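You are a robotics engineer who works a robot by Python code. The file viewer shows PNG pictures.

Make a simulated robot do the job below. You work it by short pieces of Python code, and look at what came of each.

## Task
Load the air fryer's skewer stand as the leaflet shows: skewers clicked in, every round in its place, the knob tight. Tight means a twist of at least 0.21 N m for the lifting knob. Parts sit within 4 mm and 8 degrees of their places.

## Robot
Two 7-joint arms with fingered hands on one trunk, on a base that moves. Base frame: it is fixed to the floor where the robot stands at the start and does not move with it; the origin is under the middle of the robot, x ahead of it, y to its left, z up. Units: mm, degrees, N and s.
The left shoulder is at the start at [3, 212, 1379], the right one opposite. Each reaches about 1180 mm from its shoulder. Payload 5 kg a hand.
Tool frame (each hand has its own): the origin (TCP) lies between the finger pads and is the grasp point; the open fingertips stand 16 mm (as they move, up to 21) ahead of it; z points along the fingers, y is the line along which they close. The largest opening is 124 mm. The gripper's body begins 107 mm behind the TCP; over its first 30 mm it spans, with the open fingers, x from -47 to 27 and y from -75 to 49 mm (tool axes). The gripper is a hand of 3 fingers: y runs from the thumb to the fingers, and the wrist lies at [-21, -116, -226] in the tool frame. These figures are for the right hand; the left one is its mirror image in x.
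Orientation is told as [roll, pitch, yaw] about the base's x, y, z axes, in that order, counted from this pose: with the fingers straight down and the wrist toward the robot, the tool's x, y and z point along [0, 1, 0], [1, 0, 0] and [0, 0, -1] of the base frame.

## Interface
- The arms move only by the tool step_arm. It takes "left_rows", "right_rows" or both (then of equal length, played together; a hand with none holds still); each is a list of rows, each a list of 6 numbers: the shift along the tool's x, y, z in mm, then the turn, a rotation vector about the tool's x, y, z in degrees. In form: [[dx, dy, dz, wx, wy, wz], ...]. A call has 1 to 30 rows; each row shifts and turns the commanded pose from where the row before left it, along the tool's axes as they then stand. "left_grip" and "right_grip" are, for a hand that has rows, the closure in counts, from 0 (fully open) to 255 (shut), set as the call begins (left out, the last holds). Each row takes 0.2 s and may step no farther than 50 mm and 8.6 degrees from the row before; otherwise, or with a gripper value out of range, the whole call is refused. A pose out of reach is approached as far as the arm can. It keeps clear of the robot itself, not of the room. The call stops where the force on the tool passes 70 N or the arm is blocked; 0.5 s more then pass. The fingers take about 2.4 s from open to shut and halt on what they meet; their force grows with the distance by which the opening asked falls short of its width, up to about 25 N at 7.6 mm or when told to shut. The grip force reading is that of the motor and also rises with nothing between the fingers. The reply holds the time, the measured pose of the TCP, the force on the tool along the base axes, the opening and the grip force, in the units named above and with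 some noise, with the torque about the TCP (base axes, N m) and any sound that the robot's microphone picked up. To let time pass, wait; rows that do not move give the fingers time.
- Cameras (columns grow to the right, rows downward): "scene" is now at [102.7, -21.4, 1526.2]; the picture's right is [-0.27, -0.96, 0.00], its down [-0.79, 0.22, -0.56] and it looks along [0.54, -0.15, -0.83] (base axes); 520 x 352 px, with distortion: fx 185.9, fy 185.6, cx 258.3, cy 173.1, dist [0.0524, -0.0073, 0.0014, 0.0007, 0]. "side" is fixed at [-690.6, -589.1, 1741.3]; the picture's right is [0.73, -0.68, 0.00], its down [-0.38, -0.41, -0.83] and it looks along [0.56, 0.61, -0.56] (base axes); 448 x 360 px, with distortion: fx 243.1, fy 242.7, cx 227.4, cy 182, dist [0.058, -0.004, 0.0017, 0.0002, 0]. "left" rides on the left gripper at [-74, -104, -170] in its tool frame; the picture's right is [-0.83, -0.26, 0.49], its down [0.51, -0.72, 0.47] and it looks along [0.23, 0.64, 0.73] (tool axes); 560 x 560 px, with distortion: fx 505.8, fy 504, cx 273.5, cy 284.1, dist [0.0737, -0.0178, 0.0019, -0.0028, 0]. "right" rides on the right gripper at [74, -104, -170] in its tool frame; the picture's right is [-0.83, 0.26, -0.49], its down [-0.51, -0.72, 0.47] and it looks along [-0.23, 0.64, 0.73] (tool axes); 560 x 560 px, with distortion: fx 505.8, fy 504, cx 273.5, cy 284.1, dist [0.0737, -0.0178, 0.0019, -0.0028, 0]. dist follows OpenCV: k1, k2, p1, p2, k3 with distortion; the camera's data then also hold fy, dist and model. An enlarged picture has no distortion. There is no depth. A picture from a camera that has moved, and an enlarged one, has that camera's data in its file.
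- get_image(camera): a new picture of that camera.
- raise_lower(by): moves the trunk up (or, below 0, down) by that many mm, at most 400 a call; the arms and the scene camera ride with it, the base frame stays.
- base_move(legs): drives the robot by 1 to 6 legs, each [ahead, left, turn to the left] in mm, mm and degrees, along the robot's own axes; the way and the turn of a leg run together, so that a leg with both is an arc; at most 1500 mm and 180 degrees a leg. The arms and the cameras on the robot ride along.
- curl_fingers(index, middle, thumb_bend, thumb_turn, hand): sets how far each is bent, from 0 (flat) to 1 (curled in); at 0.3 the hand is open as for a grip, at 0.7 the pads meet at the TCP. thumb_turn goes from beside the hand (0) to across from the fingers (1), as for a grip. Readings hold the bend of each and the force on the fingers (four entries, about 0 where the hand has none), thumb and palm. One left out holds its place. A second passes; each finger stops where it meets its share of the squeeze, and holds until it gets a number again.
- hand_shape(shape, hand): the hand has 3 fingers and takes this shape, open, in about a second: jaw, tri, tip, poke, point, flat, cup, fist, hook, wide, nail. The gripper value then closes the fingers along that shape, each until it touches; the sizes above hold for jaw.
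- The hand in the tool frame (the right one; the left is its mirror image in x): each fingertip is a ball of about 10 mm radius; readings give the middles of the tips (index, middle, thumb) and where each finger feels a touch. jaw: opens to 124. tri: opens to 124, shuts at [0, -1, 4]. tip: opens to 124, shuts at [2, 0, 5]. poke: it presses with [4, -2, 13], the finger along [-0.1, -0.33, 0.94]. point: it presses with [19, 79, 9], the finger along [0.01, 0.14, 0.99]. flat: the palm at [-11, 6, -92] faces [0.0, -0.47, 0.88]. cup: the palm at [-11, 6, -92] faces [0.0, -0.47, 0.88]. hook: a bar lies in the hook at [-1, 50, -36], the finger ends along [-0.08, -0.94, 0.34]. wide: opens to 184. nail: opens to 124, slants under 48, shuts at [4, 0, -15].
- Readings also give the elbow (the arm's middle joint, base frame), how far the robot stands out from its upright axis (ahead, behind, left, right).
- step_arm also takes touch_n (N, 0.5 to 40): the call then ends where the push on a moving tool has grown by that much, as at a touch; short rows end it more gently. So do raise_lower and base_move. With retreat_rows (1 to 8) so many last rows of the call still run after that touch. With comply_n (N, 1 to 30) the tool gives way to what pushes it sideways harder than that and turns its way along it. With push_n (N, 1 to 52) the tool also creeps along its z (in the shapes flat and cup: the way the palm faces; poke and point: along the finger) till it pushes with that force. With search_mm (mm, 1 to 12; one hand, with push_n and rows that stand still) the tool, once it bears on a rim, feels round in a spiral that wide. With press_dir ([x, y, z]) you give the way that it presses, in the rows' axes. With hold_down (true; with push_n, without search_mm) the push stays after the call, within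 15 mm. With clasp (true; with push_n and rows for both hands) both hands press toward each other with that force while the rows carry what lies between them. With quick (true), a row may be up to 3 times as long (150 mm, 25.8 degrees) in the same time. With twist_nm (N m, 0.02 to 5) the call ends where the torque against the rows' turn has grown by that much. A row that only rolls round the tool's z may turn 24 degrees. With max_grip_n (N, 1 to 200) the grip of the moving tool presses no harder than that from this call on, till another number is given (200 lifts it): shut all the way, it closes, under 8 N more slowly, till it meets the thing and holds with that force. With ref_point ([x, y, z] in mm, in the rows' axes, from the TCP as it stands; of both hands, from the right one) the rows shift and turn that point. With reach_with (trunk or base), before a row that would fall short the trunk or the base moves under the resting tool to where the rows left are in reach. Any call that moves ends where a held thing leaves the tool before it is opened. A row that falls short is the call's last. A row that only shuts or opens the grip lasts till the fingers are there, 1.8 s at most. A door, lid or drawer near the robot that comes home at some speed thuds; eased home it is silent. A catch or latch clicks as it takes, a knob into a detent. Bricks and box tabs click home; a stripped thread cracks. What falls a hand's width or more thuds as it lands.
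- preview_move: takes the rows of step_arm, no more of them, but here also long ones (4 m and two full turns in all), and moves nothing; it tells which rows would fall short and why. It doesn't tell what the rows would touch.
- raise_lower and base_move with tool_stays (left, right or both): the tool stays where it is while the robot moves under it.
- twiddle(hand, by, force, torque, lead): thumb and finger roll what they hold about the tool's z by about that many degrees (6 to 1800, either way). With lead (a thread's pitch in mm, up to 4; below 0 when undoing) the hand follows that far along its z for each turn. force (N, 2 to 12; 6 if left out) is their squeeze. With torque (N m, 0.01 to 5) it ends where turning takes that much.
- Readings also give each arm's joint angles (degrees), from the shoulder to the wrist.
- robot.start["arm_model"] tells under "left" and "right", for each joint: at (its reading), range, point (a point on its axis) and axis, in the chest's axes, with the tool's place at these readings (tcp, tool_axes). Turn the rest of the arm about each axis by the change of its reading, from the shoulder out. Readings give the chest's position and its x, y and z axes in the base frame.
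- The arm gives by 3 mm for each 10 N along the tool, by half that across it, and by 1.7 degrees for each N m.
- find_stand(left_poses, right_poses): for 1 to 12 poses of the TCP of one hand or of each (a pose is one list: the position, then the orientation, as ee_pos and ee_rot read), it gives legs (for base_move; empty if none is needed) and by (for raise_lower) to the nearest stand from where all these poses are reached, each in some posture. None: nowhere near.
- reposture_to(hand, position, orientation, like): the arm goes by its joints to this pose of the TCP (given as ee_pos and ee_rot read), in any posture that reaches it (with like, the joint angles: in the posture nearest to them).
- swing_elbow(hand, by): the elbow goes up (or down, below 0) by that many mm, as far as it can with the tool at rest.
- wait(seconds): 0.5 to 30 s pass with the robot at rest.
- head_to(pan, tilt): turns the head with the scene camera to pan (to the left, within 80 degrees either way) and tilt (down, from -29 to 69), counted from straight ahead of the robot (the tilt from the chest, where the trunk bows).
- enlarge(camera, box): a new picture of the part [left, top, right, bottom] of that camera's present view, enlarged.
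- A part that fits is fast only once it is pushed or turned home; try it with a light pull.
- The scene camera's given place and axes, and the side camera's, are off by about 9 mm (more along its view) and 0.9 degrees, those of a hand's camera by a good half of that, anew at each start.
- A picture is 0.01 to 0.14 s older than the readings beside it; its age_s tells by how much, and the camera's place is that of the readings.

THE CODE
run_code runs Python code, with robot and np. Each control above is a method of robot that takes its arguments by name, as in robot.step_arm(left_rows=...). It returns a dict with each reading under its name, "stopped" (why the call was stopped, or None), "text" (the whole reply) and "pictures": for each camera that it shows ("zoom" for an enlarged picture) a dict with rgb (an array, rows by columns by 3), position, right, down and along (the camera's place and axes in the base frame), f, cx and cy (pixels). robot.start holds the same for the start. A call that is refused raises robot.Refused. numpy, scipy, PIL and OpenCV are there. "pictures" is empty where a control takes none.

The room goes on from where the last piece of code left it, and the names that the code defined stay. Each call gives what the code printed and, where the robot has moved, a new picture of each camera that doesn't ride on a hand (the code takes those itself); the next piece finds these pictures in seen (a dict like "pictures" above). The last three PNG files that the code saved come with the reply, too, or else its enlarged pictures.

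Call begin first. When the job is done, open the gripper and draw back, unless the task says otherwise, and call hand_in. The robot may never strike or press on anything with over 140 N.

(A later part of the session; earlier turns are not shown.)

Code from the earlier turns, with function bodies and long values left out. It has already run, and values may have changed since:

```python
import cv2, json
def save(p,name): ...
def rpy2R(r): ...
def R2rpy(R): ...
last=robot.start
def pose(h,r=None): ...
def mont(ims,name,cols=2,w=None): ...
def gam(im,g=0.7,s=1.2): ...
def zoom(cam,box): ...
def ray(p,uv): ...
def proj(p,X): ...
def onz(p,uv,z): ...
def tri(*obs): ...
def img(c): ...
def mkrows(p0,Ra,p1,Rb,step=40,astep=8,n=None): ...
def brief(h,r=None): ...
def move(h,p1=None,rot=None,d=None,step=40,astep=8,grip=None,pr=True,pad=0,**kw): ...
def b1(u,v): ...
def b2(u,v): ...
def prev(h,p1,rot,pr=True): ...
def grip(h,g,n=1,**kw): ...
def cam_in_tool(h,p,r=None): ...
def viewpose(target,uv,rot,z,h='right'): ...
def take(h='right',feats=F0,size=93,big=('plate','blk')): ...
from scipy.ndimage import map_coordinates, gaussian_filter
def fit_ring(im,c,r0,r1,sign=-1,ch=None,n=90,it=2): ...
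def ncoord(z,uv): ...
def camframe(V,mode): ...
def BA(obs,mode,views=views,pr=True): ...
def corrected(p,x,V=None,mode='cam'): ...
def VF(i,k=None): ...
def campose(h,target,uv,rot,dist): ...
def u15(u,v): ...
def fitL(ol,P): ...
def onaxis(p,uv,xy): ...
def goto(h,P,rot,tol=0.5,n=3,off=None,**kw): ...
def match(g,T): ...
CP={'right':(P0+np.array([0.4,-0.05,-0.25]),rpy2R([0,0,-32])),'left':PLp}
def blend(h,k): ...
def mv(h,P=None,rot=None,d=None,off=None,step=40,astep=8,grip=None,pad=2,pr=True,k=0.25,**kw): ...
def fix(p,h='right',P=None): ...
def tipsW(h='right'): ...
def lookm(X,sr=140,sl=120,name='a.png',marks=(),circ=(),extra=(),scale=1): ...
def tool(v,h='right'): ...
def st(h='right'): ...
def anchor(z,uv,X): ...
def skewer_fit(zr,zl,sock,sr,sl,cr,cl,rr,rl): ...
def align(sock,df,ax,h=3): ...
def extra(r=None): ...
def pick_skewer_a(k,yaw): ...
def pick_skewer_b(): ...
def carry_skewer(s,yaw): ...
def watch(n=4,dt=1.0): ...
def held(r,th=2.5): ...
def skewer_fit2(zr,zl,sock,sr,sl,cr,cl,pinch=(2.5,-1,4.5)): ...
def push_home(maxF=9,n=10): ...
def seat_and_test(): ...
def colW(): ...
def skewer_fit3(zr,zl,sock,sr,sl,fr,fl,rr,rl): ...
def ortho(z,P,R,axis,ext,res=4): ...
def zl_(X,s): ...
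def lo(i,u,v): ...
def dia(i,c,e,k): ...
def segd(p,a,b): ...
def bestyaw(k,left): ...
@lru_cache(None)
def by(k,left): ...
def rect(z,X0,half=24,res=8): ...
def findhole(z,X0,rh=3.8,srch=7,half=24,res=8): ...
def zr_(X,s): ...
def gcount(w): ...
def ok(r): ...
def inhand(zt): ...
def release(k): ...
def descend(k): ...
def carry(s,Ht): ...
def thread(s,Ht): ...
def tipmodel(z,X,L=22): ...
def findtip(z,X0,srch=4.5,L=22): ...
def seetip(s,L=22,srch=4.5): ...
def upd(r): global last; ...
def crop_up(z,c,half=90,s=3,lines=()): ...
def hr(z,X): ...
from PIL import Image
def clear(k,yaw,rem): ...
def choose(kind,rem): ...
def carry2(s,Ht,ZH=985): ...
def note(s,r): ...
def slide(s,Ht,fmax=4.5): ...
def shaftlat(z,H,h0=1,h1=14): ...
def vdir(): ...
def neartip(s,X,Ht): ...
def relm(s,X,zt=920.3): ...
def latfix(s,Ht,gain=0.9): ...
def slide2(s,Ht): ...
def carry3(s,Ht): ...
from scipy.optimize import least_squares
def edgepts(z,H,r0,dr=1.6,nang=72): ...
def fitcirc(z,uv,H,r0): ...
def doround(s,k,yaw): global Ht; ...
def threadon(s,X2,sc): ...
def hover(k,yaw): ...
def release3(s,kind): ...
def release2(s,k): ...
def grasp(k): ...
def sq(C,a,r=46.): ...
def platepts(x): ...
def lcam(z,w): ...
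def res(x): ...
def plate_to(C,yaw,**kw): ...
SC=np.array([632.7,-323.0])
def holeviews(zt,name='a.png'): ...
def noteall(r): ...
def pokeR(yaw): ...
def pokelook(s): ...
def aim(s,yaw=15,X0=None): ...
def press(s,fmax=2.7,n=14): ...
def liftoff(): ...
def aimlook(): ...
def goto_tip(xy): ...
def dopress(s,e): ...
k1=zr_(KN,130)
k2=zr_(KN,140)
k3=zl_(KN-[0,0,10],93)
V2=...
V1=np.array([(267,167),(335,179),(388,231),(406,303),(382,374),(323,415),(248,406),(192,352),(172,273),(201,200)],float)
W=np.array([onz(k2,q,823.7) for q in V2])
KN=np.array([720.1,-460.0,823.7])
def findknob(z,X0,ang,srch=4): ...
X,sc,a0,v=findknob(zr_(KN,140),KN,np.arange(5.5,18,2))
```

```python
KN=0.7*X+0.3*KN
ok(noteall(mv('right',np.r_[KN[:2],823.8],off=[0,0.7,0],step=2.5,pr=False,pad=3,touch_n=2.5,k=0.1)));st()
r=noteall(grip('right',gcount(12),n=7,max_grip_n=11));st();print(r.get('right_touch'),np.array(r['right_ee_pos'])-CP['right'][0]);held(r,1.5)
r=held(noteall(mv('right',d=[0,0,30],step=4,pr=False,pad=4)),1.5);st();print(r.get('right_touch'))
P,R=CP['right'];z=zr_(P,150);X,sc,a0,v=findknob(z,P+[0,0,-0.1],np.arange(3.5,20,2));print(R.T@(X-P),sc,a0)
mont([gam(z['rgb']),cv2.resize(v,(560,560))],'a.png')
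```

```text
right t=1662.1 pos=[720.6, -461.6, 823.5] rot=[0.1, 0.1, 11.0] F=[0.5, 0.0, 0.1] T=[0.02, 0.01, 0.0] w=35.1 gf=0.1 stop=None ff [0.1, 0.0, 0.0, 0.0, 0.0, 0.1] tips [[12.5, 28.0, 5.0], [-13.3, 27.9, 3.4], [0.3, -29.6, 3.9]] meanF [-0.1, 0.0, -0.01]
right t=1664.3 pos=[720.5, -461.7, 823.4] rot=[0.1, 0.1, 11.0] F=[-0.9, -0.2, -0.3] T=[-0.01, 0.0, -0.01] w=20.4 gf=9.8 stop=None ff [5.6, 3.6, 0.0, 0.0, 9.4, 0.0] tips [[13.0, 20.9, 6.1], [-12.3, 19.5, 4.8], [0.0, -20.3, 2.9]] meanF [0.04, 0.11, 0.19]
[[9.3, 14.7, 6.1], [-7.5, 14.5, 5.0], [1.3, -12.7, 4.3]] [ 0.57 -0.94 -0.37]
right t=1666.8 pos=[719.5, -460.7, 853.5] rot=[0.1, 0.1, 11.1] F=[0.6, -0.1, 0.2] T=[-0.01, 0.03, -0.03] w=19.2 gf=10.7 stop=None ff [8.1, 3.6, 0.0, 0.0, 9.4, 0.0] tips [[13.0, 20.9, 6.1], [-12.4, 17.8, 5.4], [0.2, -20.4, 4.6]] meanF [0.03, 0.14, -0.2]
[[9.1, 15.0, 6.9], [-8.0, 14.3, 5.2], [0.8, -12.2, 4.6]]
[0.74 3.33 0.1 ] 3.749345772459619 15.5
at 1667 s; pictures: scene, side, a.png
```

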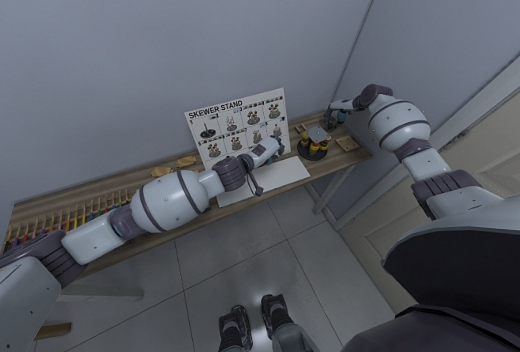

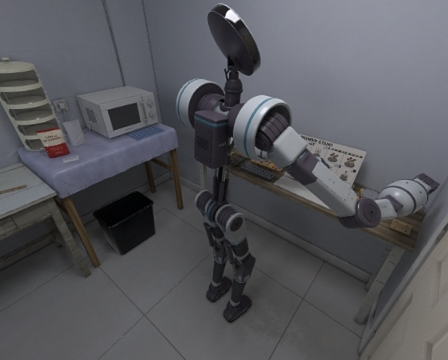

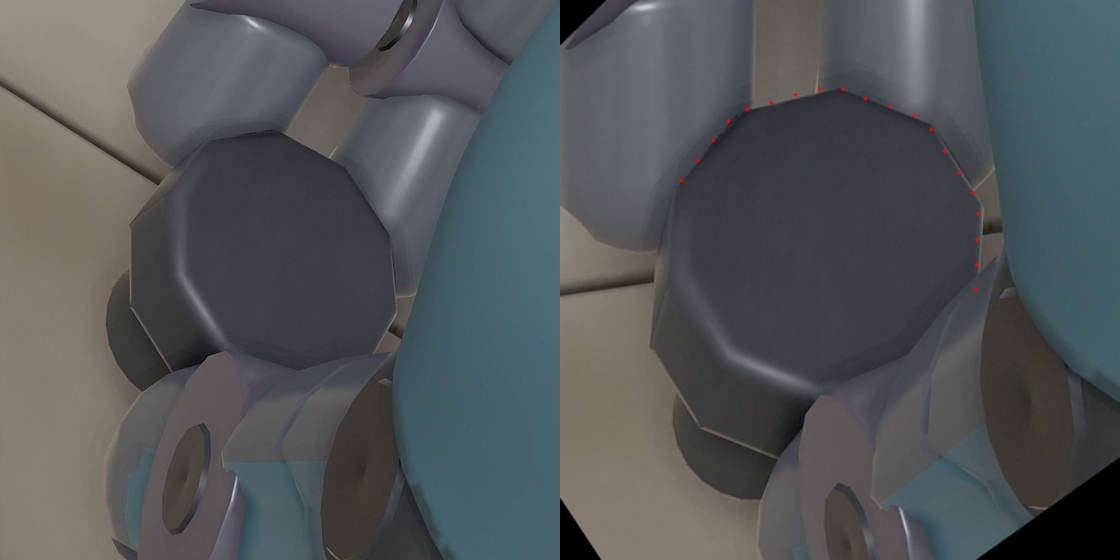

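```python
held(noteall(mv('right',[715,-450,965],[0,0,8],step=12,pr=False,pad=0)),2)
held(noteall(mv('right',np.r_[SC,965],[0,0,13],off=[0.8,2.3,0],step=12,pr=False,pad=0)),2)
held(noteall(mv('right',np.r_[SC,953],[0,0,13],off=[0.8,2.3,0],step=3,pr=False,pad=4,touch_n=2)),2);st();print(last.get('right_touch'),np.array(last['right_ee_pos'])-CP['right'][0])
P,R=CP['right'];zr=zr_(np.r_[SC,938],150);zl=zl_(np.r_[SC,934],93)
a=gam(zr['rgb']).copy();b=gam(zl['rgb']).copy()
for im,z in ((a,zr),(b,zl)):
    for h in np.arange(909,960,2.):
        u,v_=proj(z,np.r_[SC,h]);cv2.circle(im,(int(round(u)),int(round(v_))),1,(255,0,0),-1)
Image.fromarray(cv2.resize(a,None,fx=1.8,fy=1.8,interpolation=cv2.INTER_CUBIC)).save('a.png');Image.fromarray(cv2.resize(b,None,fx=1.8,fy=1.8,interpolation=cv2.INTER_CUBIC)).save('b.png')
```

```text
right t=1674.1 pos=[630.0, -324.6, 953.3] rot=[0.1, -0.2, 13.0] F=[1.0, -0.3, -0.5] T=[0.03, 0.01, 0.0] w=18.7 gf=10.8 stop=None ff [8.9, 3.5, 0.1, 0.0, 10.1, 0.0] tips [[13.0, 20.9, 6.1], [-12.1, 19.0, 3.4], [0.2, -20.4, 4.6]] meanF [0.26, 0.07, -0.16]
[[9.0, 14.9, 5.4], [-8.0, 14.3, 4.2], [0.2, -12.1, 4.4]] [-0.48 -0.23  0.22]
at 1674 s; pictures: scene, side, a.png, b.png
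```

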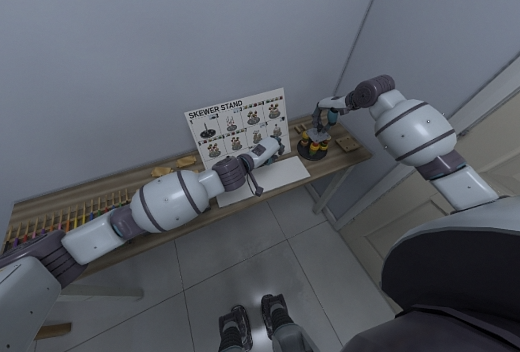

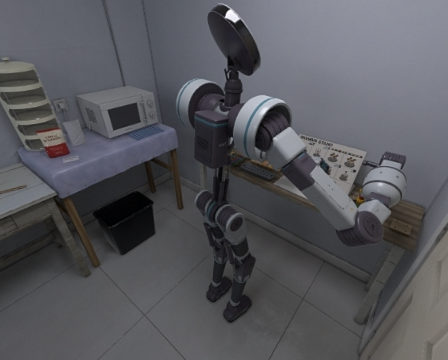

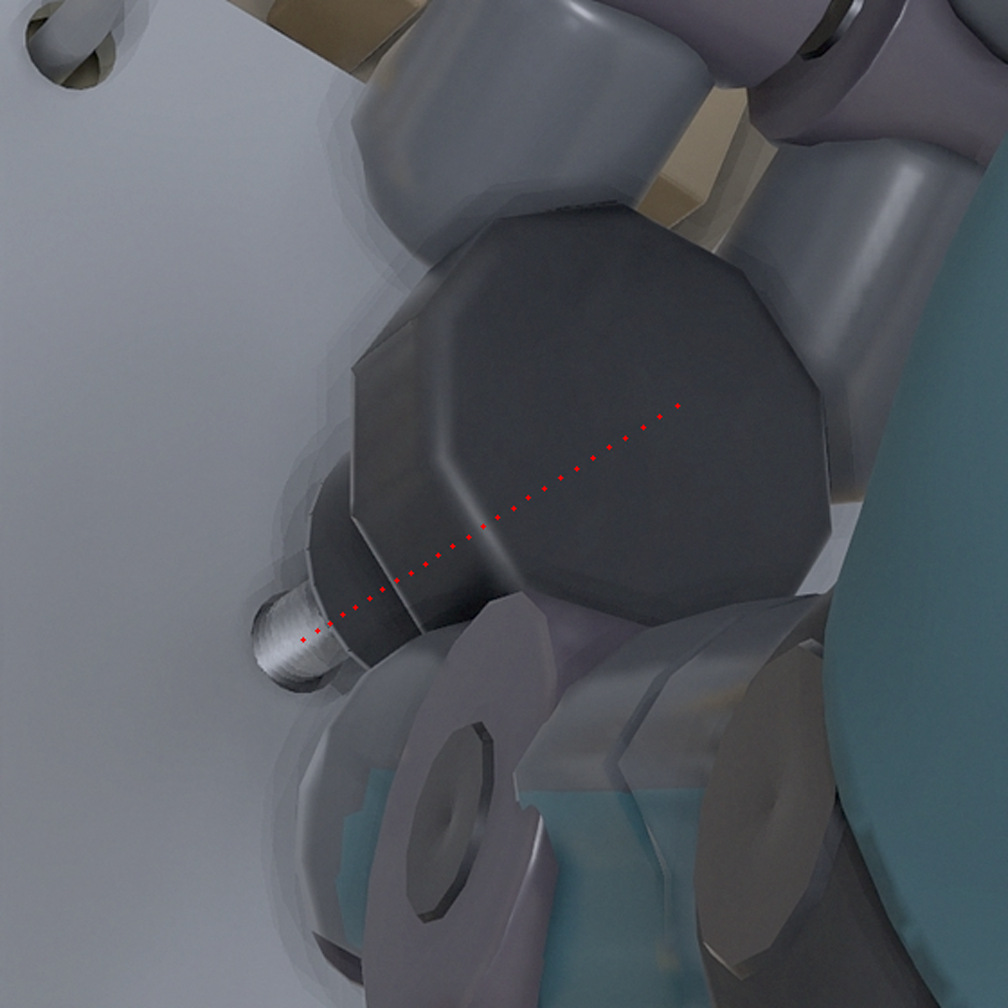

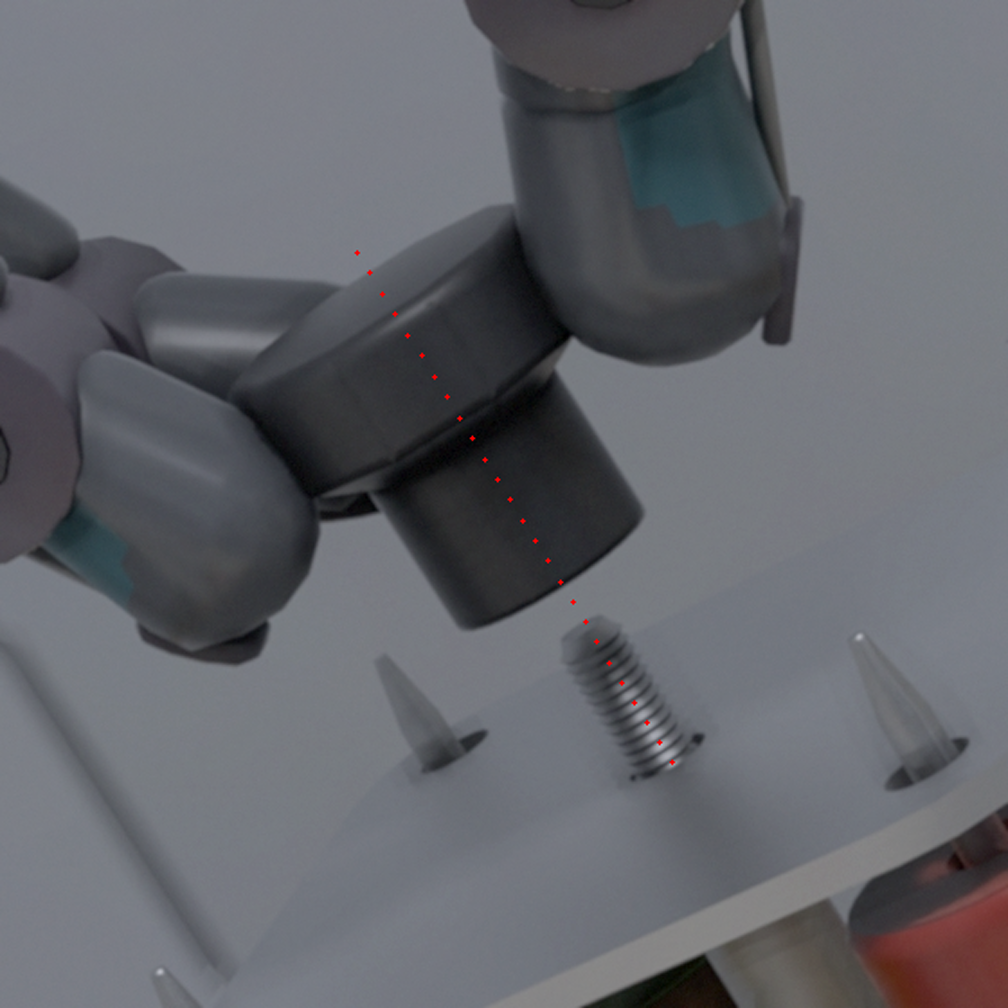

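```python
pts=np.array([(310,520),(307,548),(313,588),(330,628),(350,650),(372,668)],float)/1.8-0.22
for zb in (926.8,927.6,928.4):
    W=np.array([onz(zr,q,zb) for q in pts])[:,:2]
    o=least_squares(lambda c:np.linalg.norm(W-c,axis=1)-8.9,SC);print(zb,o.x-SC,np.round(o.fun,2))
H,sc,v=findhole(zr,np.r_[SC,909.3],rh=3.5,srch=2,half=10);print('plate hole',H[:2]-SC,sc, 'post base',onz(zr,np.array([300,641])/1.8,909.3)[:2]-SC)
V=np.array([(487,222),(627,205),(745,273),(820,392),(832,530)],float)/1.8-0.22
for zt in (953,954):
    W=np.array([onz(zr,q,zt) for q in V])[:,:2];o=least_squares(lambda c:np.linalg.norm(W-c,axis=1)-14.95,SC);print(zt,o.x-SC,np.round(o.fun,2))
print(vdir())
```

```text
926.8 [ 0.53 -0.12] [-0.1  -0.01  0.06  0.15 -0.03 -0.12]
927.6 [0.08 0.05] [-0.1  -0.01  0.06  0.16 -0.03 -0.12]
928.4 [-0.37  0.23] [-0.1  -0.    0.07  0.16 -0.03 -0.13]
plate hole [-1.12  0.62] 1.3750431988035412 post base [-0.47  0.16]
953 [0.63 0.07] [ 0.18 -0.12 -0.02  0.06  0.08]
954 [-0.18  0.35] [ 0.13 -0.11  0.    0.07  0.02]
[ 0.92 -0.39  0.  ]
at 1674 s; pictures: none, as the robot has not moved
```

```python
KO=np.array([0.85,2.3,0])
held(noteall(mv('right',d=[-0.3,0.1,-3.5],step=1.2,pr=False,pad=3,k=0)),2)
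for i in range(16):
    r=noteall(mv('right',d=[0,0,-0.8],step=1,pr=False,pad=3,k=0));F=r['right_mean force'];print(round(CP['right'][0][2],1),r['right_ee_pos'],F,r['right_finger forces'],r.get('heard'))
    if r['stopped'] or F[2]>2.0 or r.get('heard'):break
def klook(name='a.png'):
    zl=zl_(np.r_[SC,928],93);b=gam(zl['rgb']).copy()
    for h in np.arange(909,960,2.):
        u,v_=proj(zl,np.r_[SC,h]);cv2.circle(b,(int(round(u)),int(round(v_))),1,(255,0,0),-1)
    zr=zr_(np.r_[SC,925],260);mont([b,gam(zr['rgb'])],name);return zl,zr
zl,zr=klook()
```

```text
948.8 [630.1, -324.3, 947.5] [-0.15, -0.05, -0.55] [9.0, 3.5, 0.0, 0.0, 10.0, 0.0] None
948.0 [631.3, -324.0, 946.5] [0.05, 0.13, -0.23] [9.0, 3.4, 0.0, 0.0, 10.1, 0.0] None
947.2 [631.3, -324.0, 946.5] [-0.18, 0.02, 0.1] [9.3, 3.1, 0.1, 0.0, 10.1, 0.0] None
946.4 [630.5, -324.7, 945.3] [0.48, 0.13, 0.25] [9.4, 3.0, 0.0, 0.0, 9.7, 0.0] None
945.6 [630.3, -324.6, 943.8] [0.1, 0.16, 0.05] [9.3, 3.0, 0.1, 0.0, 9.8, 0.1] None
944.8 [629.1, -323.6, 943.6] [-0.18, 0.25, -0.44] [9.3, 2.9, 0.0, 0.0, 9.9, 0.0] None
944.0 [630.5, -324.8, 943.0] [0.05, 0.02, 0.12] [9.3, 2.9, 0.1, 0.0, 9.9, 0.1] None
943.2 [630.5, -324.8, 943.0] [-0.22, -0.33, -0.23] [9.2, 2.9, 0.0, 0.0, 9.9, 0.0] None
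942.4 [630.1, -325.0, 941.0] [0.67, 0.23, 0.11] [9.1, 3.6, 0.1, 0.0, 9.3, 0.0] None
941.6 [629.6, -324.0, 940.0] [-0.04, 0.19, 0.25] [9.1, 3.3, 0.0, 0.0, 9.7, 0.1] None
940.8 [629.6, -324.0, 940.0] [0.06, 0.31, -0.2] [9.1, 3.2, 0.0, 0.0, 9.7, 0.1] None
940.0 [630.3, -324.0, 938.1] [1.52, 0.4, 0.1] [9.7, 3.6, 0.0, 0.1, 8.8, 0.0] None
939.2 [630.3, -324.1, 938.0] [2.26, 0.52, 0.2] [10.2, 2.8, 0.0, 0.1, 8.3, 0.0] None
938.4 [631.3, -325.2, 937.9] [1.36, -0.83, 0.03] [9.3, 3.3, 0.0, 0.0, 9.3, 0.0] None
937.6 [631.4, -325.2, 937.8] [0.41, -0.47, 2.09] [9.4, 3.2, 0.1, 0.1, 9.8, 0.0] None
at 1689 s; pictures: scene, side, a.png
```

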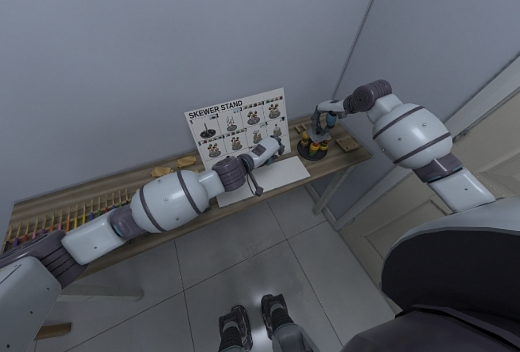

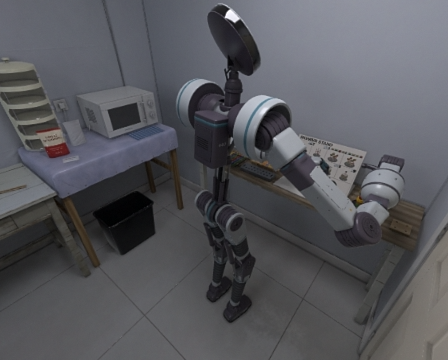

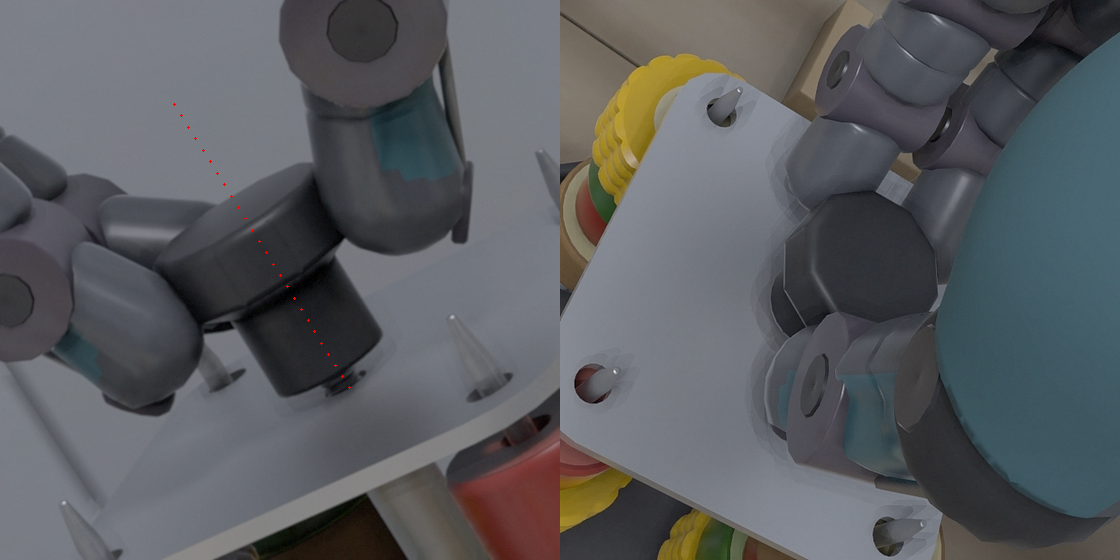

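```python
print(last["right joints allow a turn about the tool's z of"],last['right_wrist_torque'])
def yawnow():return R2rpy(CP['right'][1])[2]
def turn_to(y1,dz=0,seg=18,astep=4.5,verbose=True,**kw):
    y0=yawnow();n=int(np.ceil(abs(y1-y0)/seg-1e-6))
    for i in range(n):
        P,R=CP['right'];C=P+R@KO
        r=noteall(mv('right',C+[0,0,dz/n],[0,0,y0+(y1-y0)*(i+1)/n],off=KO,astep=astep,pr=False,pad=3,k=0,**kw))
        if verbose:print(round(yawnow(),1),r['right_ee_pos'],r.get('right_mean force'),r['right_wrist_torque'],r['right_finger forces'],r.get('heard'),r['stopped'])
        if r['stopped'] or r.get('heard'):break
    return r
r=turn_to(-59,dz=-0.3,twist_nm=0.12)
zl,zr=klook();print(last['stands out'])
```

```text
[100.0, -180.0] [0.03, 0.03, -0.04]
-1.4 [629.4, -324.5, 938.4] [1.59, 0.4, 3.36] [0.0, -0.04, 0.06] [10.3, 3.3, 0.1, 0.0, 9.4, 0.0] None None
-15.8 [629.2, -324.1, 938.4] [1.16, 2.05, 3.1] [0.06, -0.05, 0.03] [10.5, 2.5, 0.1, 0.0, 9.7, 0.1] None None
-30.2 [628.5, -321.5, 936.8] [2.26, 1.97, 2.91] [0.05, -0.03, 0.02] [10.3, 2.7, 0.0, 0.0, 9.8, 0.1] None None
-44.6 [630.5, -321.2, 937.2] [1.41, 1.62, 2.2] [-0.02, -0.04, 0.03] [9.5, 2.2, 0.0, 0.0, 9.6, 0.0] None None
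-59.0 [630.7, -321.0, 937.1] [1.84, 3.19, 1.64] [-0.03, -0.07, 0.06] [9.2, 1.6, 0.1, 0.1, 9.9, 0.0] None None
[683.0, 260.0, 477.0, 553.0]
at 1697 s; pictures: scene, side, a.png
```

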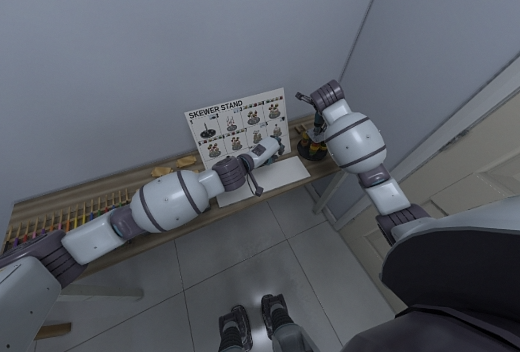

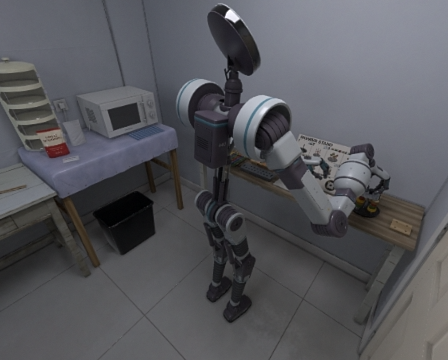

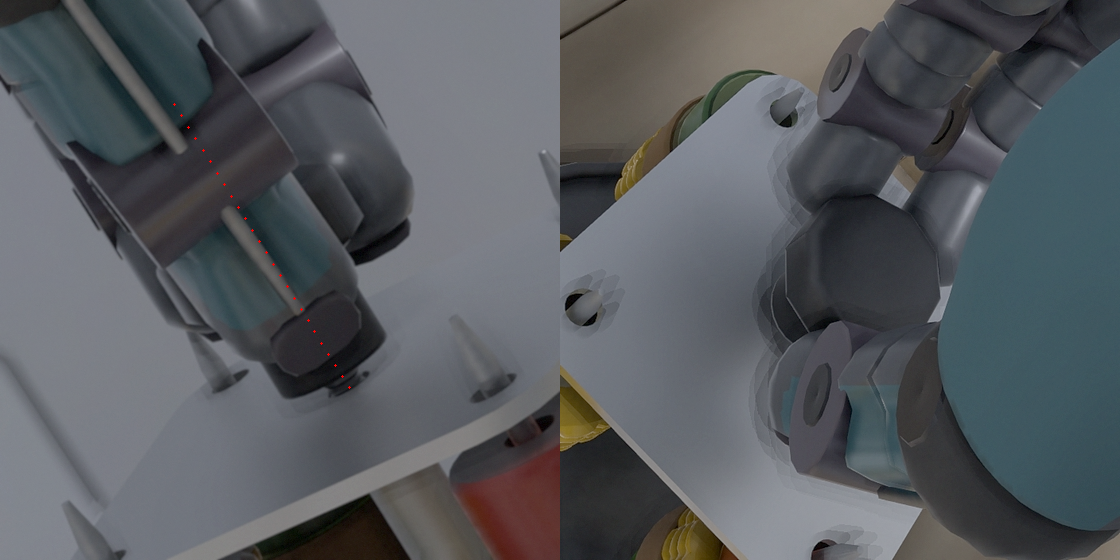

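```python
def nullF(gain=0.22,fz=2.0):
    F=np.array(last['right_mean force']);d=np.r_[np.clip(gain*F[:2],-0.8,0.8),np.clip(0.3*(F[2]-fz),-0.6,0.6)];return d
def stroke(y1,seg=18,astep=4.5,fz=2.0,**kw):
    y0=yawnow();n=int(np.ceil(abs(y1-y0)/seg-0.05));out=[]
    for i in range(n):
        P,R=CP['right'];C=P+R@KO+(nullF(fz=fz) if last.get('right_mean force') is not None else 0)
        r=noteall(mv('right',C,[0,0,y0+(y1-y0)*(i+1)/n],off=KO,astep=astep,pr=False,pad=3,k=0,**kw))
        print(' ',round(yawnow(),1),r['right_ee_pos'],'C',np.round(C,1),r.get('right_mean force'),'Tz',r['right_wrist_torque'][2],[r['right_finger forces'][j] for j in (0,1,4)],r.get('heard') or '',r['stopped'] or '')
        if r['stopped'] or r.get('heard'):return False
    return True
def regrip(y,g=11):
    r=noteall(grip('right',gcount(31),n=4));assert not r.get('heard') and np.linalg.norm(np.array(r['right_ee_pos'])-CP['right'][0])<3.5,(r.get('heard'),r['right_ee_pos'])
    P,R=CP['right'];C=P+R@KO
    ok(noteall(mv('right',d=[0,0,7],step=4,pr=False,pad=0,k=0)))
    ok(noteall(mv('right',C+[0,0,7],[0,0,y],off=KO,astep=8,pr=False,pad=0,k=0)))
    ok(noteall(mv('right',np.r_[C[:2],ZK],off=KO,step=2.5,pr=False,pad=2,k=0)))
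    r=noteall(grip('right',gcount(12),n=6,max_grip_n=g));print('regrip',r['right_ee_pos'],r['right_grip_width'],r['right_finger forces'],r['right_mean force'],r.get('right_touch'),r.get('heard'),r['stands out'])
    held(r,1.5)
r=noteall(mv('right',d=nullF(),pr=False,pad=3,k=0));print(r['right_mean force'])
ZK=CP['right'][0][2]+0.7;KO=np.array([0.6,1.6,0])
regrip(49);stroke(-59,twist_nm=0.12);zl,zr=klook()
```

```text
[1.33, 2.01, 2.27]
regrip [631.6, -324.4, 937.9] 19.5 [6.2, 4.0, 0.0, 0.0, 8.4, 0.0] [1.15, 1.29, -0.02] [[8.7, 12.8, 5.9], [-7.8, 14.4, 4.9], [-0.9, -12.6, 3.1]] None [696.0, 260.0, 477.0, 694.0]
  31.0 [632.3, -323.4, 937.3] C [ 632.3 -321.5  937.3] [0.88, 0.95, 0.4] Tz 0.01 [6.4, 4.1, 9.0]  
  13.0 [631.9, -323.3, 937.1] C [ 632.5 -321.3  936.8] [2.94, 0.09, -0.52] Tz -0.01 [7.7, 5.2, 8.4]  
  -5.0 [631.6, -323.5, 936.4] C [ 633.2 -321.2  936.2] [0.71, 0.76, 0.33] Tz 0.02 [7.7, 4.8, 9.4]  
  -23.0 [631.5, -323.1, 936.2] C [ 633.3 -321.1  935.7] [0.33, 0.43, 2.3] Tz 0.04 [7.8, 5.0, 10.4]  
  -41.0 [631.5, -322.9, 936.0] C [ 633.4 -321.   935.8] [0.78, -0.23, 3.3] Tz 0.04 [8.7, 5.1, 10.7]  
  -59.0 [631.9, -320.7, 936.6] C [ 633.6 -321.   936.2] [0.15, -0.82, 0.25] Tz 0.0 [8.6, 5.0, 10.0]
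at 1716 s; pictures: scene, side, a.png
```

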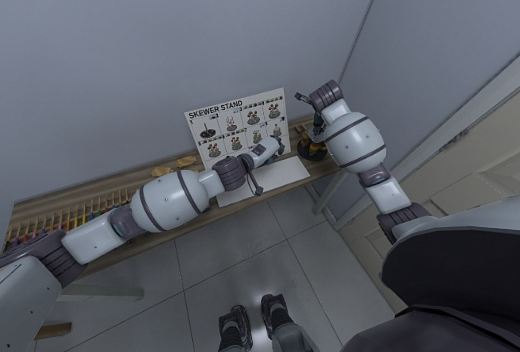

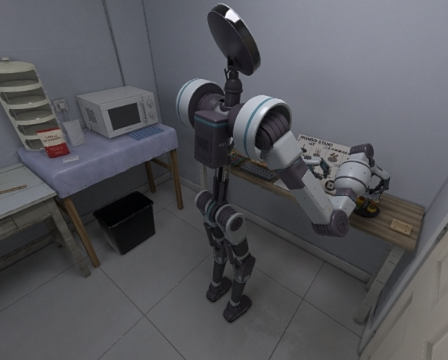

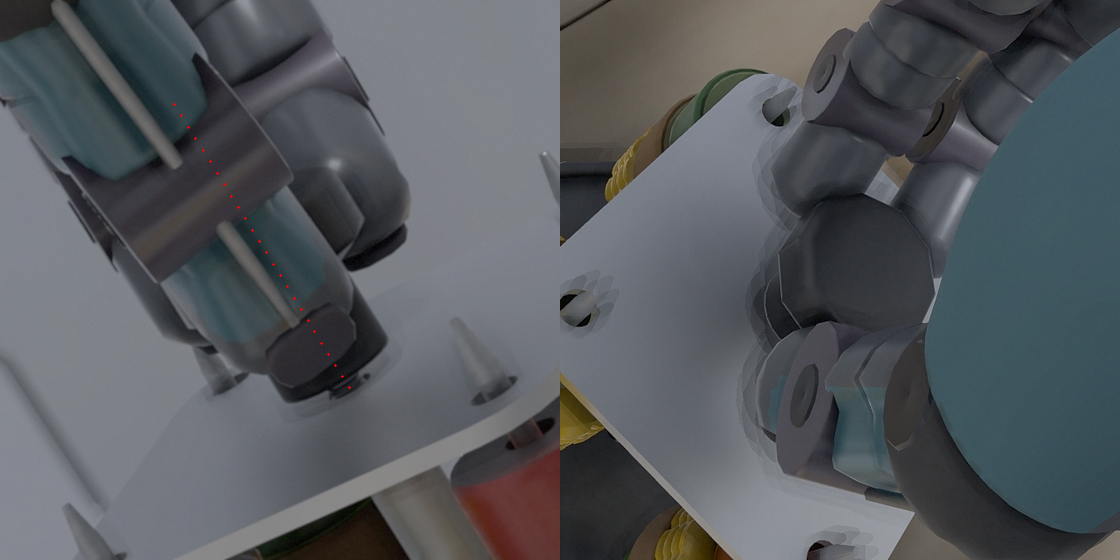

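```python
GAP=[]
def gapview():
    zl=zl_(np.r_[SC,912],93);u,v_=proj(zl,np.r_[SC,912]);return crop_up(zl,(int(u),int(v_)),70,4)
GAP.append(gapview());TURN=180
for i in range(3):
    ZK=CP['right'][0][2]+0.5
    regrip(49);good=stroke(-59,twist_nm=0.12);TURN+=49-yawnow();GAP.append(gapview())
    if not good:break
print(TURN);mont(GAP[-4:],'a.png')
```

```text
regrip [632.7, -322.6, 936.6] 20.8 [5.9, 4.0, 0.0, 0.0, 8.5, 0.0] [0.94, 0.19, 0.38] [[8.2, 12.6, 5.9], [-8.0, 13.0, 5.4], [-0.4, -14.1, 4.4]] None [695.0, 260.0, 476.0, 695.0]
  31.0 [632.9, -323.8, 936.1] C [ 633.8 -321.   936.2] [1.47, -0.12, 0.17] Tz 0.02 [5.4, 2.4, 6.2]  
  13.0 [632.6, -323.9, 935.9] C [ 634.1 -321.   935.6] [0.68, -0.18, 0.66] Tz 0.06 [5.6, 3.1, 6.8]  
  -5.0 [631.5, -323.6, 936.2] C [ 634.2 -321.1  935.2] [0.19, -0.39, 2.99] Tz 0.03 [7.5, 5.0, 9.5]  
  -23.0 [631.9, -323.2, 936.7] C [ 634.3 -321.1  935.5] [-1.16, -1.38, 0.79] Tz 0.0 [5.7, 3.6, 7.1]  
  -41.0 [632.0, -322.5, 936.0] C [ 634.  -321.4  935.2] [0.26, -0.3, 2.77] Tz -0.01 [7.4, 4.5, 10.4]  
  -59.0 [632.0, -322.0, 936.0] C [ 634.1 -321.5  935.4] [0.13, -0.7, 3.21] Tz 0.02 [7.7, 5.0, 10.2]  
regrip [633.1, -325.0, 937.0] 22.8 [4.7, 4.3, 0.0, 0.1, 8.5, 0.0] [0.25, 0.06, 0.31] [[7.2, 14.6, 4.3], [-7.1, 13.2, 4.8], [-0.3, -13.1, 4.1]] None [696.0, 260.0, 476.0, 698.0]
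  31.0 [632.5, -324.7, 936.9] C [ 634.1 -321.5  935.4] [-0.56, -0.38, 1.21] Tz 0.04 [4.7, 4.3, 9.5]  
  13.0 [631.5, -323.4, 935.2] C [ 634.  -321.6  935.2] [0.25, -0.53, 2.4] Tz -0.01 [5.2, 5.3, 9.1]  
  -5.0 [631.3, -323.1, 935.2] C [ 634.1 -321.7  935.3] [0.1, 0.51, 2.18] Tz 0.07 [5.4, 4.7, 9.2]  
  -23.0 [631.0, -324.1, 936.1] C [ 634.1 -321.6  935.3] [-1.29, -0.03, 2.79] Tz 0.03 [5.4, 4.0, 10.8]  
  -41.0 [630.8, -323.6, 936.0] C [ 633.8 -321.6  935.6] [-2.75, -1.54, 3.1] Tz 0.02 [5.5, 5.1, 10.2]  
  -59.0 [632.1, -321.3, 936.1] C [ 633.2 -321.9  935.9] [-1.93, -1.19, 0.56] Tz 0.04 [5.8, 4.6, 9.1]  
regrip [632.9, -324.8, 935.1] 20.5 [5.6, 4.9, 0.0, 0.0, 8.9, 0.0] [0.9, 0.94, 0.23] [[10.2, 15.8, 6.6], [-7.8, 12.9, 5.3], [0.6, -12.8, 4.3]] None [696.0, 260.0, 477.0, 699.0]
  31.0 [632.1, -324.5, 936.0] C [ 633.4 -321.7  935.9] [-0.83, 0.97, -0.19] Tz 0.03 [5.2, 4.5, 9.9]  
  13.0 [631.5, -324.2, 934.8] C [ 633.2 -321.5  935.3] [-0.02, 0.29, 1.55] Tz 0.02 [5.7, 5.4, 10.1]  
  -5.0 [631.1, -323.7, 934.7] C [ 633.2 -321.4  935.1] [0.5, 0.57, 2.51] Tz 0.04 [6.6, 5.4, 10.1]  
  -23.0 [630.2, -323.9, 935.3] C [ 633.3 -321.3  935.3] [0.17, 0.04, 1.85] Tz 0.02 [6.8, 4.9, 10.1]  
  -41.0 [630.2, -322.5, 934.9] C [ 633.4 -321.3  935.2] [-0.91, 0.44, 1.06] Tz 0.0 [6.4, 4.9, 10.7]  
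  -59.0 [630.9, -321.6, 934.7] C [ 633.2 -321.2  935. ] [0.28, -1.18, 2.94] Tz 0.01 [7.0, 5.5, 9.9]  
504.0
at 1774 s; pictures: scene, side, a.png
```

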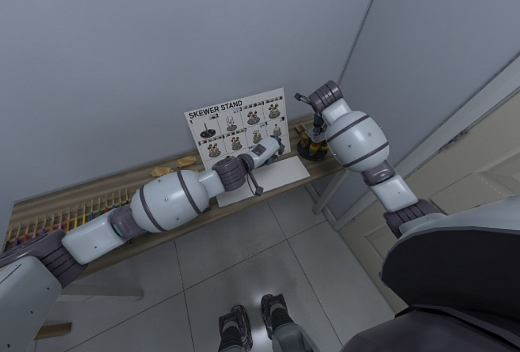

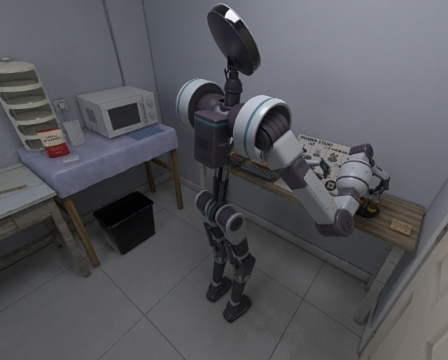

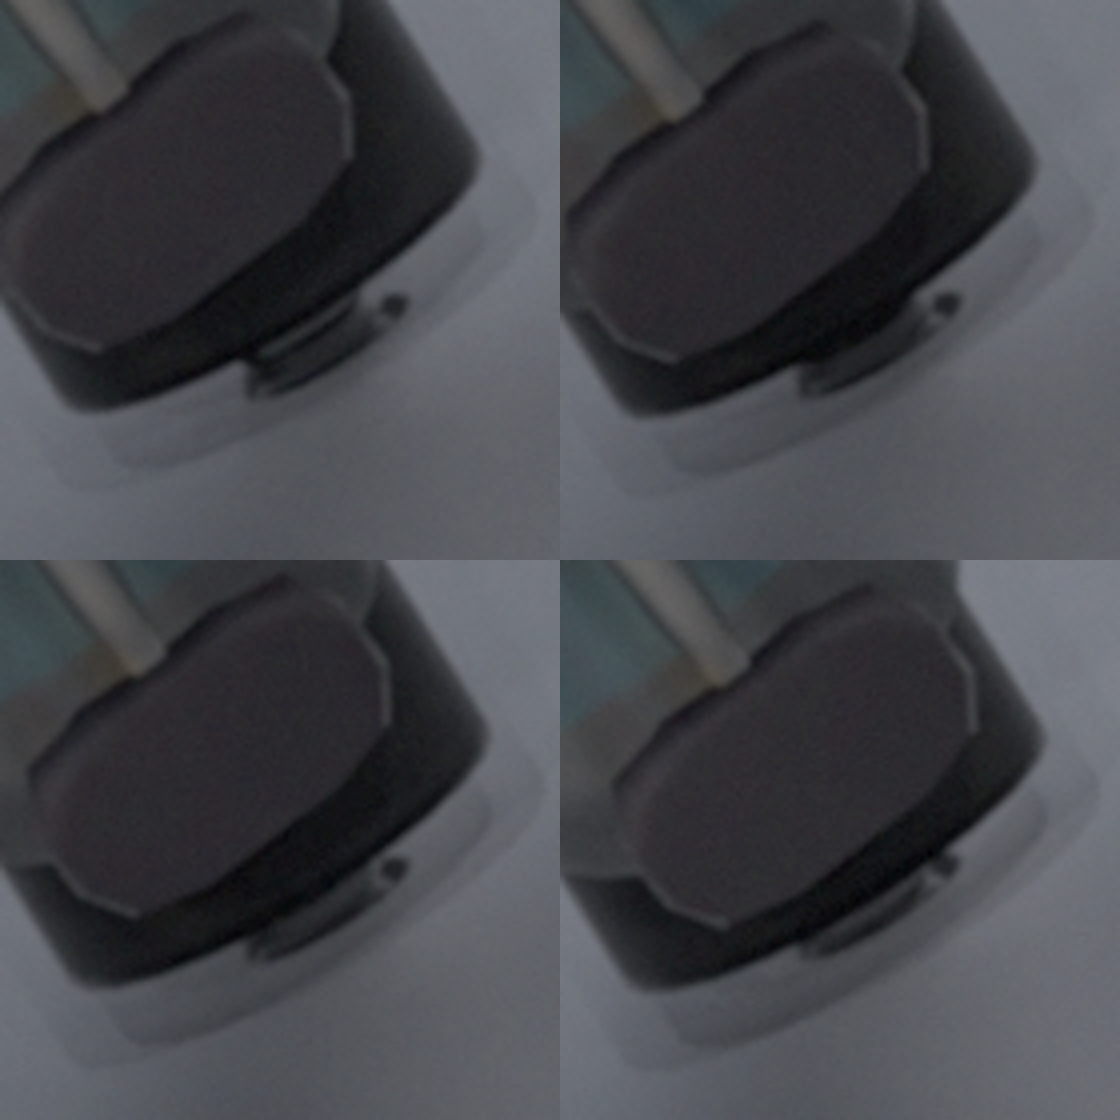

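```python
def stroke(y1,seg=18,astep=4.5,fz=2.0,quiet=True,**kw):
    y0=yawnow();n=int(np.ceil(abs(y1-y0)/seg-0.05));out=[]
    for i in range(n):
        P,R=CP['right'];C=P+R@KO+(nullF(fz=fz) if last.get('right_mean force') is not None else 0)
        r=noteall(mv('right',C,[0,0,y0+(y1-y0)*(i+1)/n],off=KO,astep=astep,pr=False,pad=3,k=0,**kw));out.append(r['right_wrist_torque'][2])
        stop=r['stopped'] or r.get('heard') or r['right_wrist_torque'][2]>0.11
        if not quiet or stop or i==n-1:print(' ',round(yawnow(),1),r['right_ee_pos'],'C',np.round(C,1),r.get('right_mean force'),'Tz',out,[r['right_finger forces'][j] for j in (0,1,4)],r.get('heard') or '',r['stopped'] or '')
        if stop:return False
    return True
for i in range(5):
    ZK=937.8-TURN/360
    regrip(49);good=stroke(-59,twist_nm=0.1);TURN+=49-yawnow();GAP.append(gapview())
    if not good:break
print(TURN);mont(GAP[-4:],'a.png')
```

```text
regrip [632.0, -324.4, 935.7] 20.3 [6.1, 3.0, 0.0, 0.1, 7.2, 0.0] [1.17, 1.2, 0.38] [[10.0, 14.1, 6.0], [-7.9, 13.4, 5.0], [1.0, -13.1, 3.5]] None [696.0, 260.0, 476.0, 701.0]
  -59.0 [631.6, -323.1, 936.0] C [ 633.1 -321.4  935.5] [-1.27, 0.73, 2.67] Tz [0.03, 0.02, 0.04, 0.04, 0.01, -0.01] [7.5, 3.2, 11.1]  
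  [track reset] right [ 0.23 -3.19 -1.5 ] [-0.13 -0.15 -0.1 ]
regrip [632.9, -326.4, 934.9] 22.0 [3.5, 2.6, 0.0, 0.0, 6.8, 0.0] [0.5, 0.11, 0.27] [[8.7, 14.7, 5.6], [-7.5, 13.7, 5.2], [0.4, -13.3, 3.9]] None [696.0, 260.0, 476.0, 703.0]
  -59.0 [629.5, -321.9, 933.4] C [ 632.2 -324.7  932.7] [-2.45, 1.53, 2.04] Tz [0.05, 0.03, 0.0, 0.0, 0.07, 0.02] [5.9, 4.1, 10.6]  
regrip [631.9, -325.3, 936.0] 23.1 [5.6, 3.9, 0.0, 0.1, 8.1, 0.0] [0.9, 1.1, 0.25] [[9.5, 14.8, 6.5], [-7.7, 13.8, 5.3], [-0.2, -12.0, 4.1]] None [696.0, 260.0, 476.0, 704.0]
  -59.0 [630.2, -321.4, 935.6] C [ 632.5 -323.7  934.5] [0.46, 0.9, 2.25] Tz [0.06, 0.02, 0.04, 0.02, -0.01, 0.03] [8.4, 5.8, 9.8]  
regrip [632.0, -324.9, 936.3] 22.4 [4.5, 2.6, 0.0, 0.1, 5.4, 0.0] [0.54, 1.09, 0.05] [[7.7, 13.8, 5.9], [-7.7, 14.1, 4.8], [-0.3, -13.0, 4.6]] None [696.0, 260.0, 476.0, 706.0]
  -59.0 [632.2, -321.5, 935.6] C [ 633.1 -322.3  935.1] [1.03, 0.09, 1.01] Tz [0.06, 0.0, 0.02, 0.05, 0.05, 0.05] [6.5, 4.9, 8.7]  
regrip [633.5, -324.9, 935.3] 22.2 [4.9, 3.8, 0.0, 0.1, 8.1, 0.0] [0.44, 0.78, 0.01] [[7.8, 13.5, 7.1], [-7.8, 13.1, 4.4], [0.0, -12.6, 3.9]] None [696.0, 260.0, 476.0, 707.0]
  -59.0 [631.3, -321.4, 934.7] C [ 633.4 -322.   934.2] [-0.54, 0.13, 2.52] Tz [0.05, 0.02, 0.05, 0.02, 0.06, 0.03] [6.3, 4.9, 9.7]  
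1044.0
at 1869 s; pictures: scene, side, a.png
```

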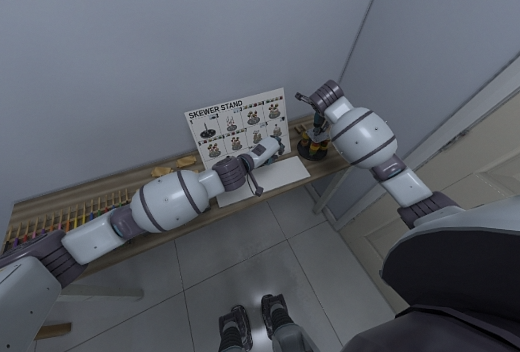

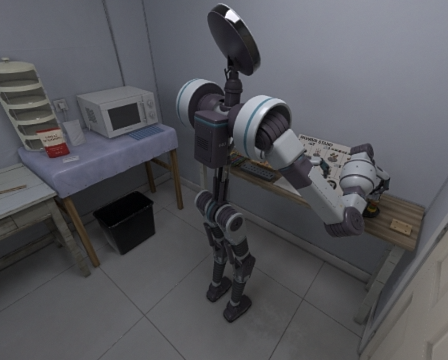

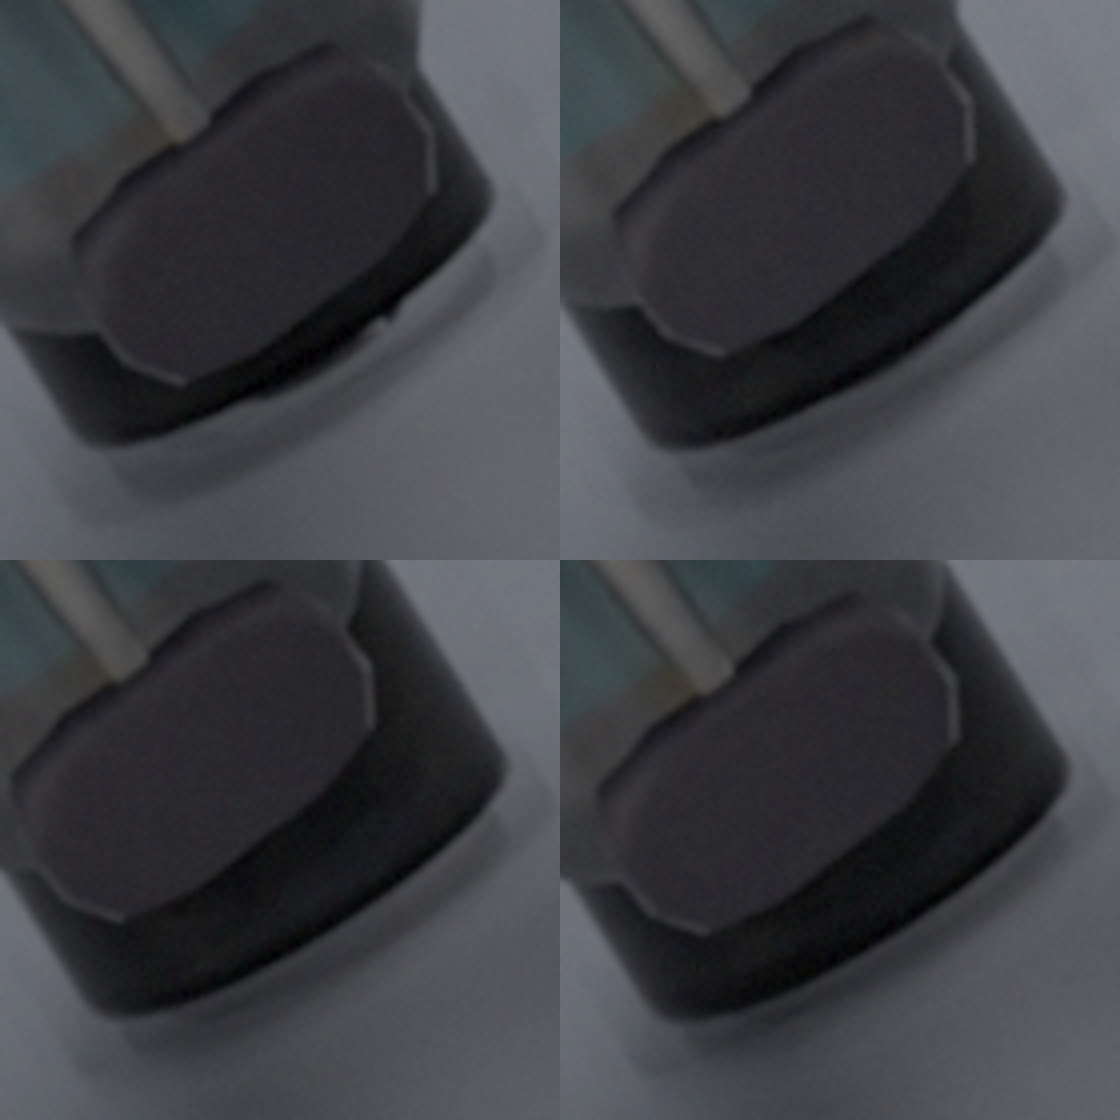

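```python
for i in range(4):
    ZK=937.8-TURN/360
    regrip(49);good=stroke(-59,twist_nm=0.09,astep=2.6);TURN+=49-yawnow();GAP.append(gapview())
    if not good:break
print(TURN);mont(GAP[-2:],'b.png');zl,zr=klook()
```

```text
regrip [632.8, -325.3, 934.1] 23.0 [4.2, 3.2, 0.0, 0.0, 6.5, 0.0] [0.35, 0.21, -0.04] [[9.4, 14.1, 5.2], [-7.9, 12.9, 4.6], [0.5, -13.7, 4.6]] None [696.0, 260.0, 476.0, 709.0]
  -59.0 [630.2, -322.4, 934.6] C [ 632.5 -323.4  933.9] [1.2, -0.83, 3.17] Tz [0.02, 0.07, 0.07, 0.02, 0.03, 0.06] [8.4, 5.1, 9.1]  
regrip [631.9, -323.7, 933.5] 22.6 [5.0, 4.2, 0.1, 0.0, 8.7, 0.0] [0.72, 0.59, 0.31] [[9.2, 14.9, 5.1], [-8.3, 14.6, 4.7], [1.7, -13.3, 4.3]] None [696.0, 260.0, 476.0, 710.0]
  -59.0 [630.6, -322.3, 933.3] C [ 632.8 -323.   934.1] [-2.98, 1.46, 1.64] Tz [0.02, 0.01, -0.04, 0.01, 0.03, -0.03] [6.0, 5.4, 10.4]  
regrip [632.7, -324.5, 932.2] 23.9 [3.3, 3.5, 0.0, 0.1, 6.0, 0.0] [0.65, 0.2, 0.29] [[8.9, 14.2, 4.5], [-8.1, 14.7, 5.6], [0.8, -13.1, 4.2]] None [696.0, 260.0, 476.0, 711.0]
  -59.0 [630.4, -323.4, 932.1] C [ 632.7 -323.2  933.7] [0.61, 0.18, 2.57] Tz [0.04, 0.04, 0.03, 0.05, -0.01, 0.01] [7.2, 4.8, 9.5]  
regrip [632.2, -323.5, 931.7] 22.9 [5.6, 3.6, 0.1, 0.1, 8.4, 0.0] [0.75, 1.06, 0.06] [[9.5, 13.9, 3.9], [-8.2, 13.5, 4.0], [-0.7, -13.3, 5.0]] None [696.0, 260.0, 476.0, 712.0]
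  -59.0 [632.7, -321.0, 930.4] C [ 633.  -322.9  931.7] [0.15, -0.87, 2.95] Tz [0.06, 0.01, 0.03, 0.03, 0.06, 0.1] [7.7, 5.3, 9.4]  
1476.0
at 1956 s; pictures: scene, side, b.png, a.png
```

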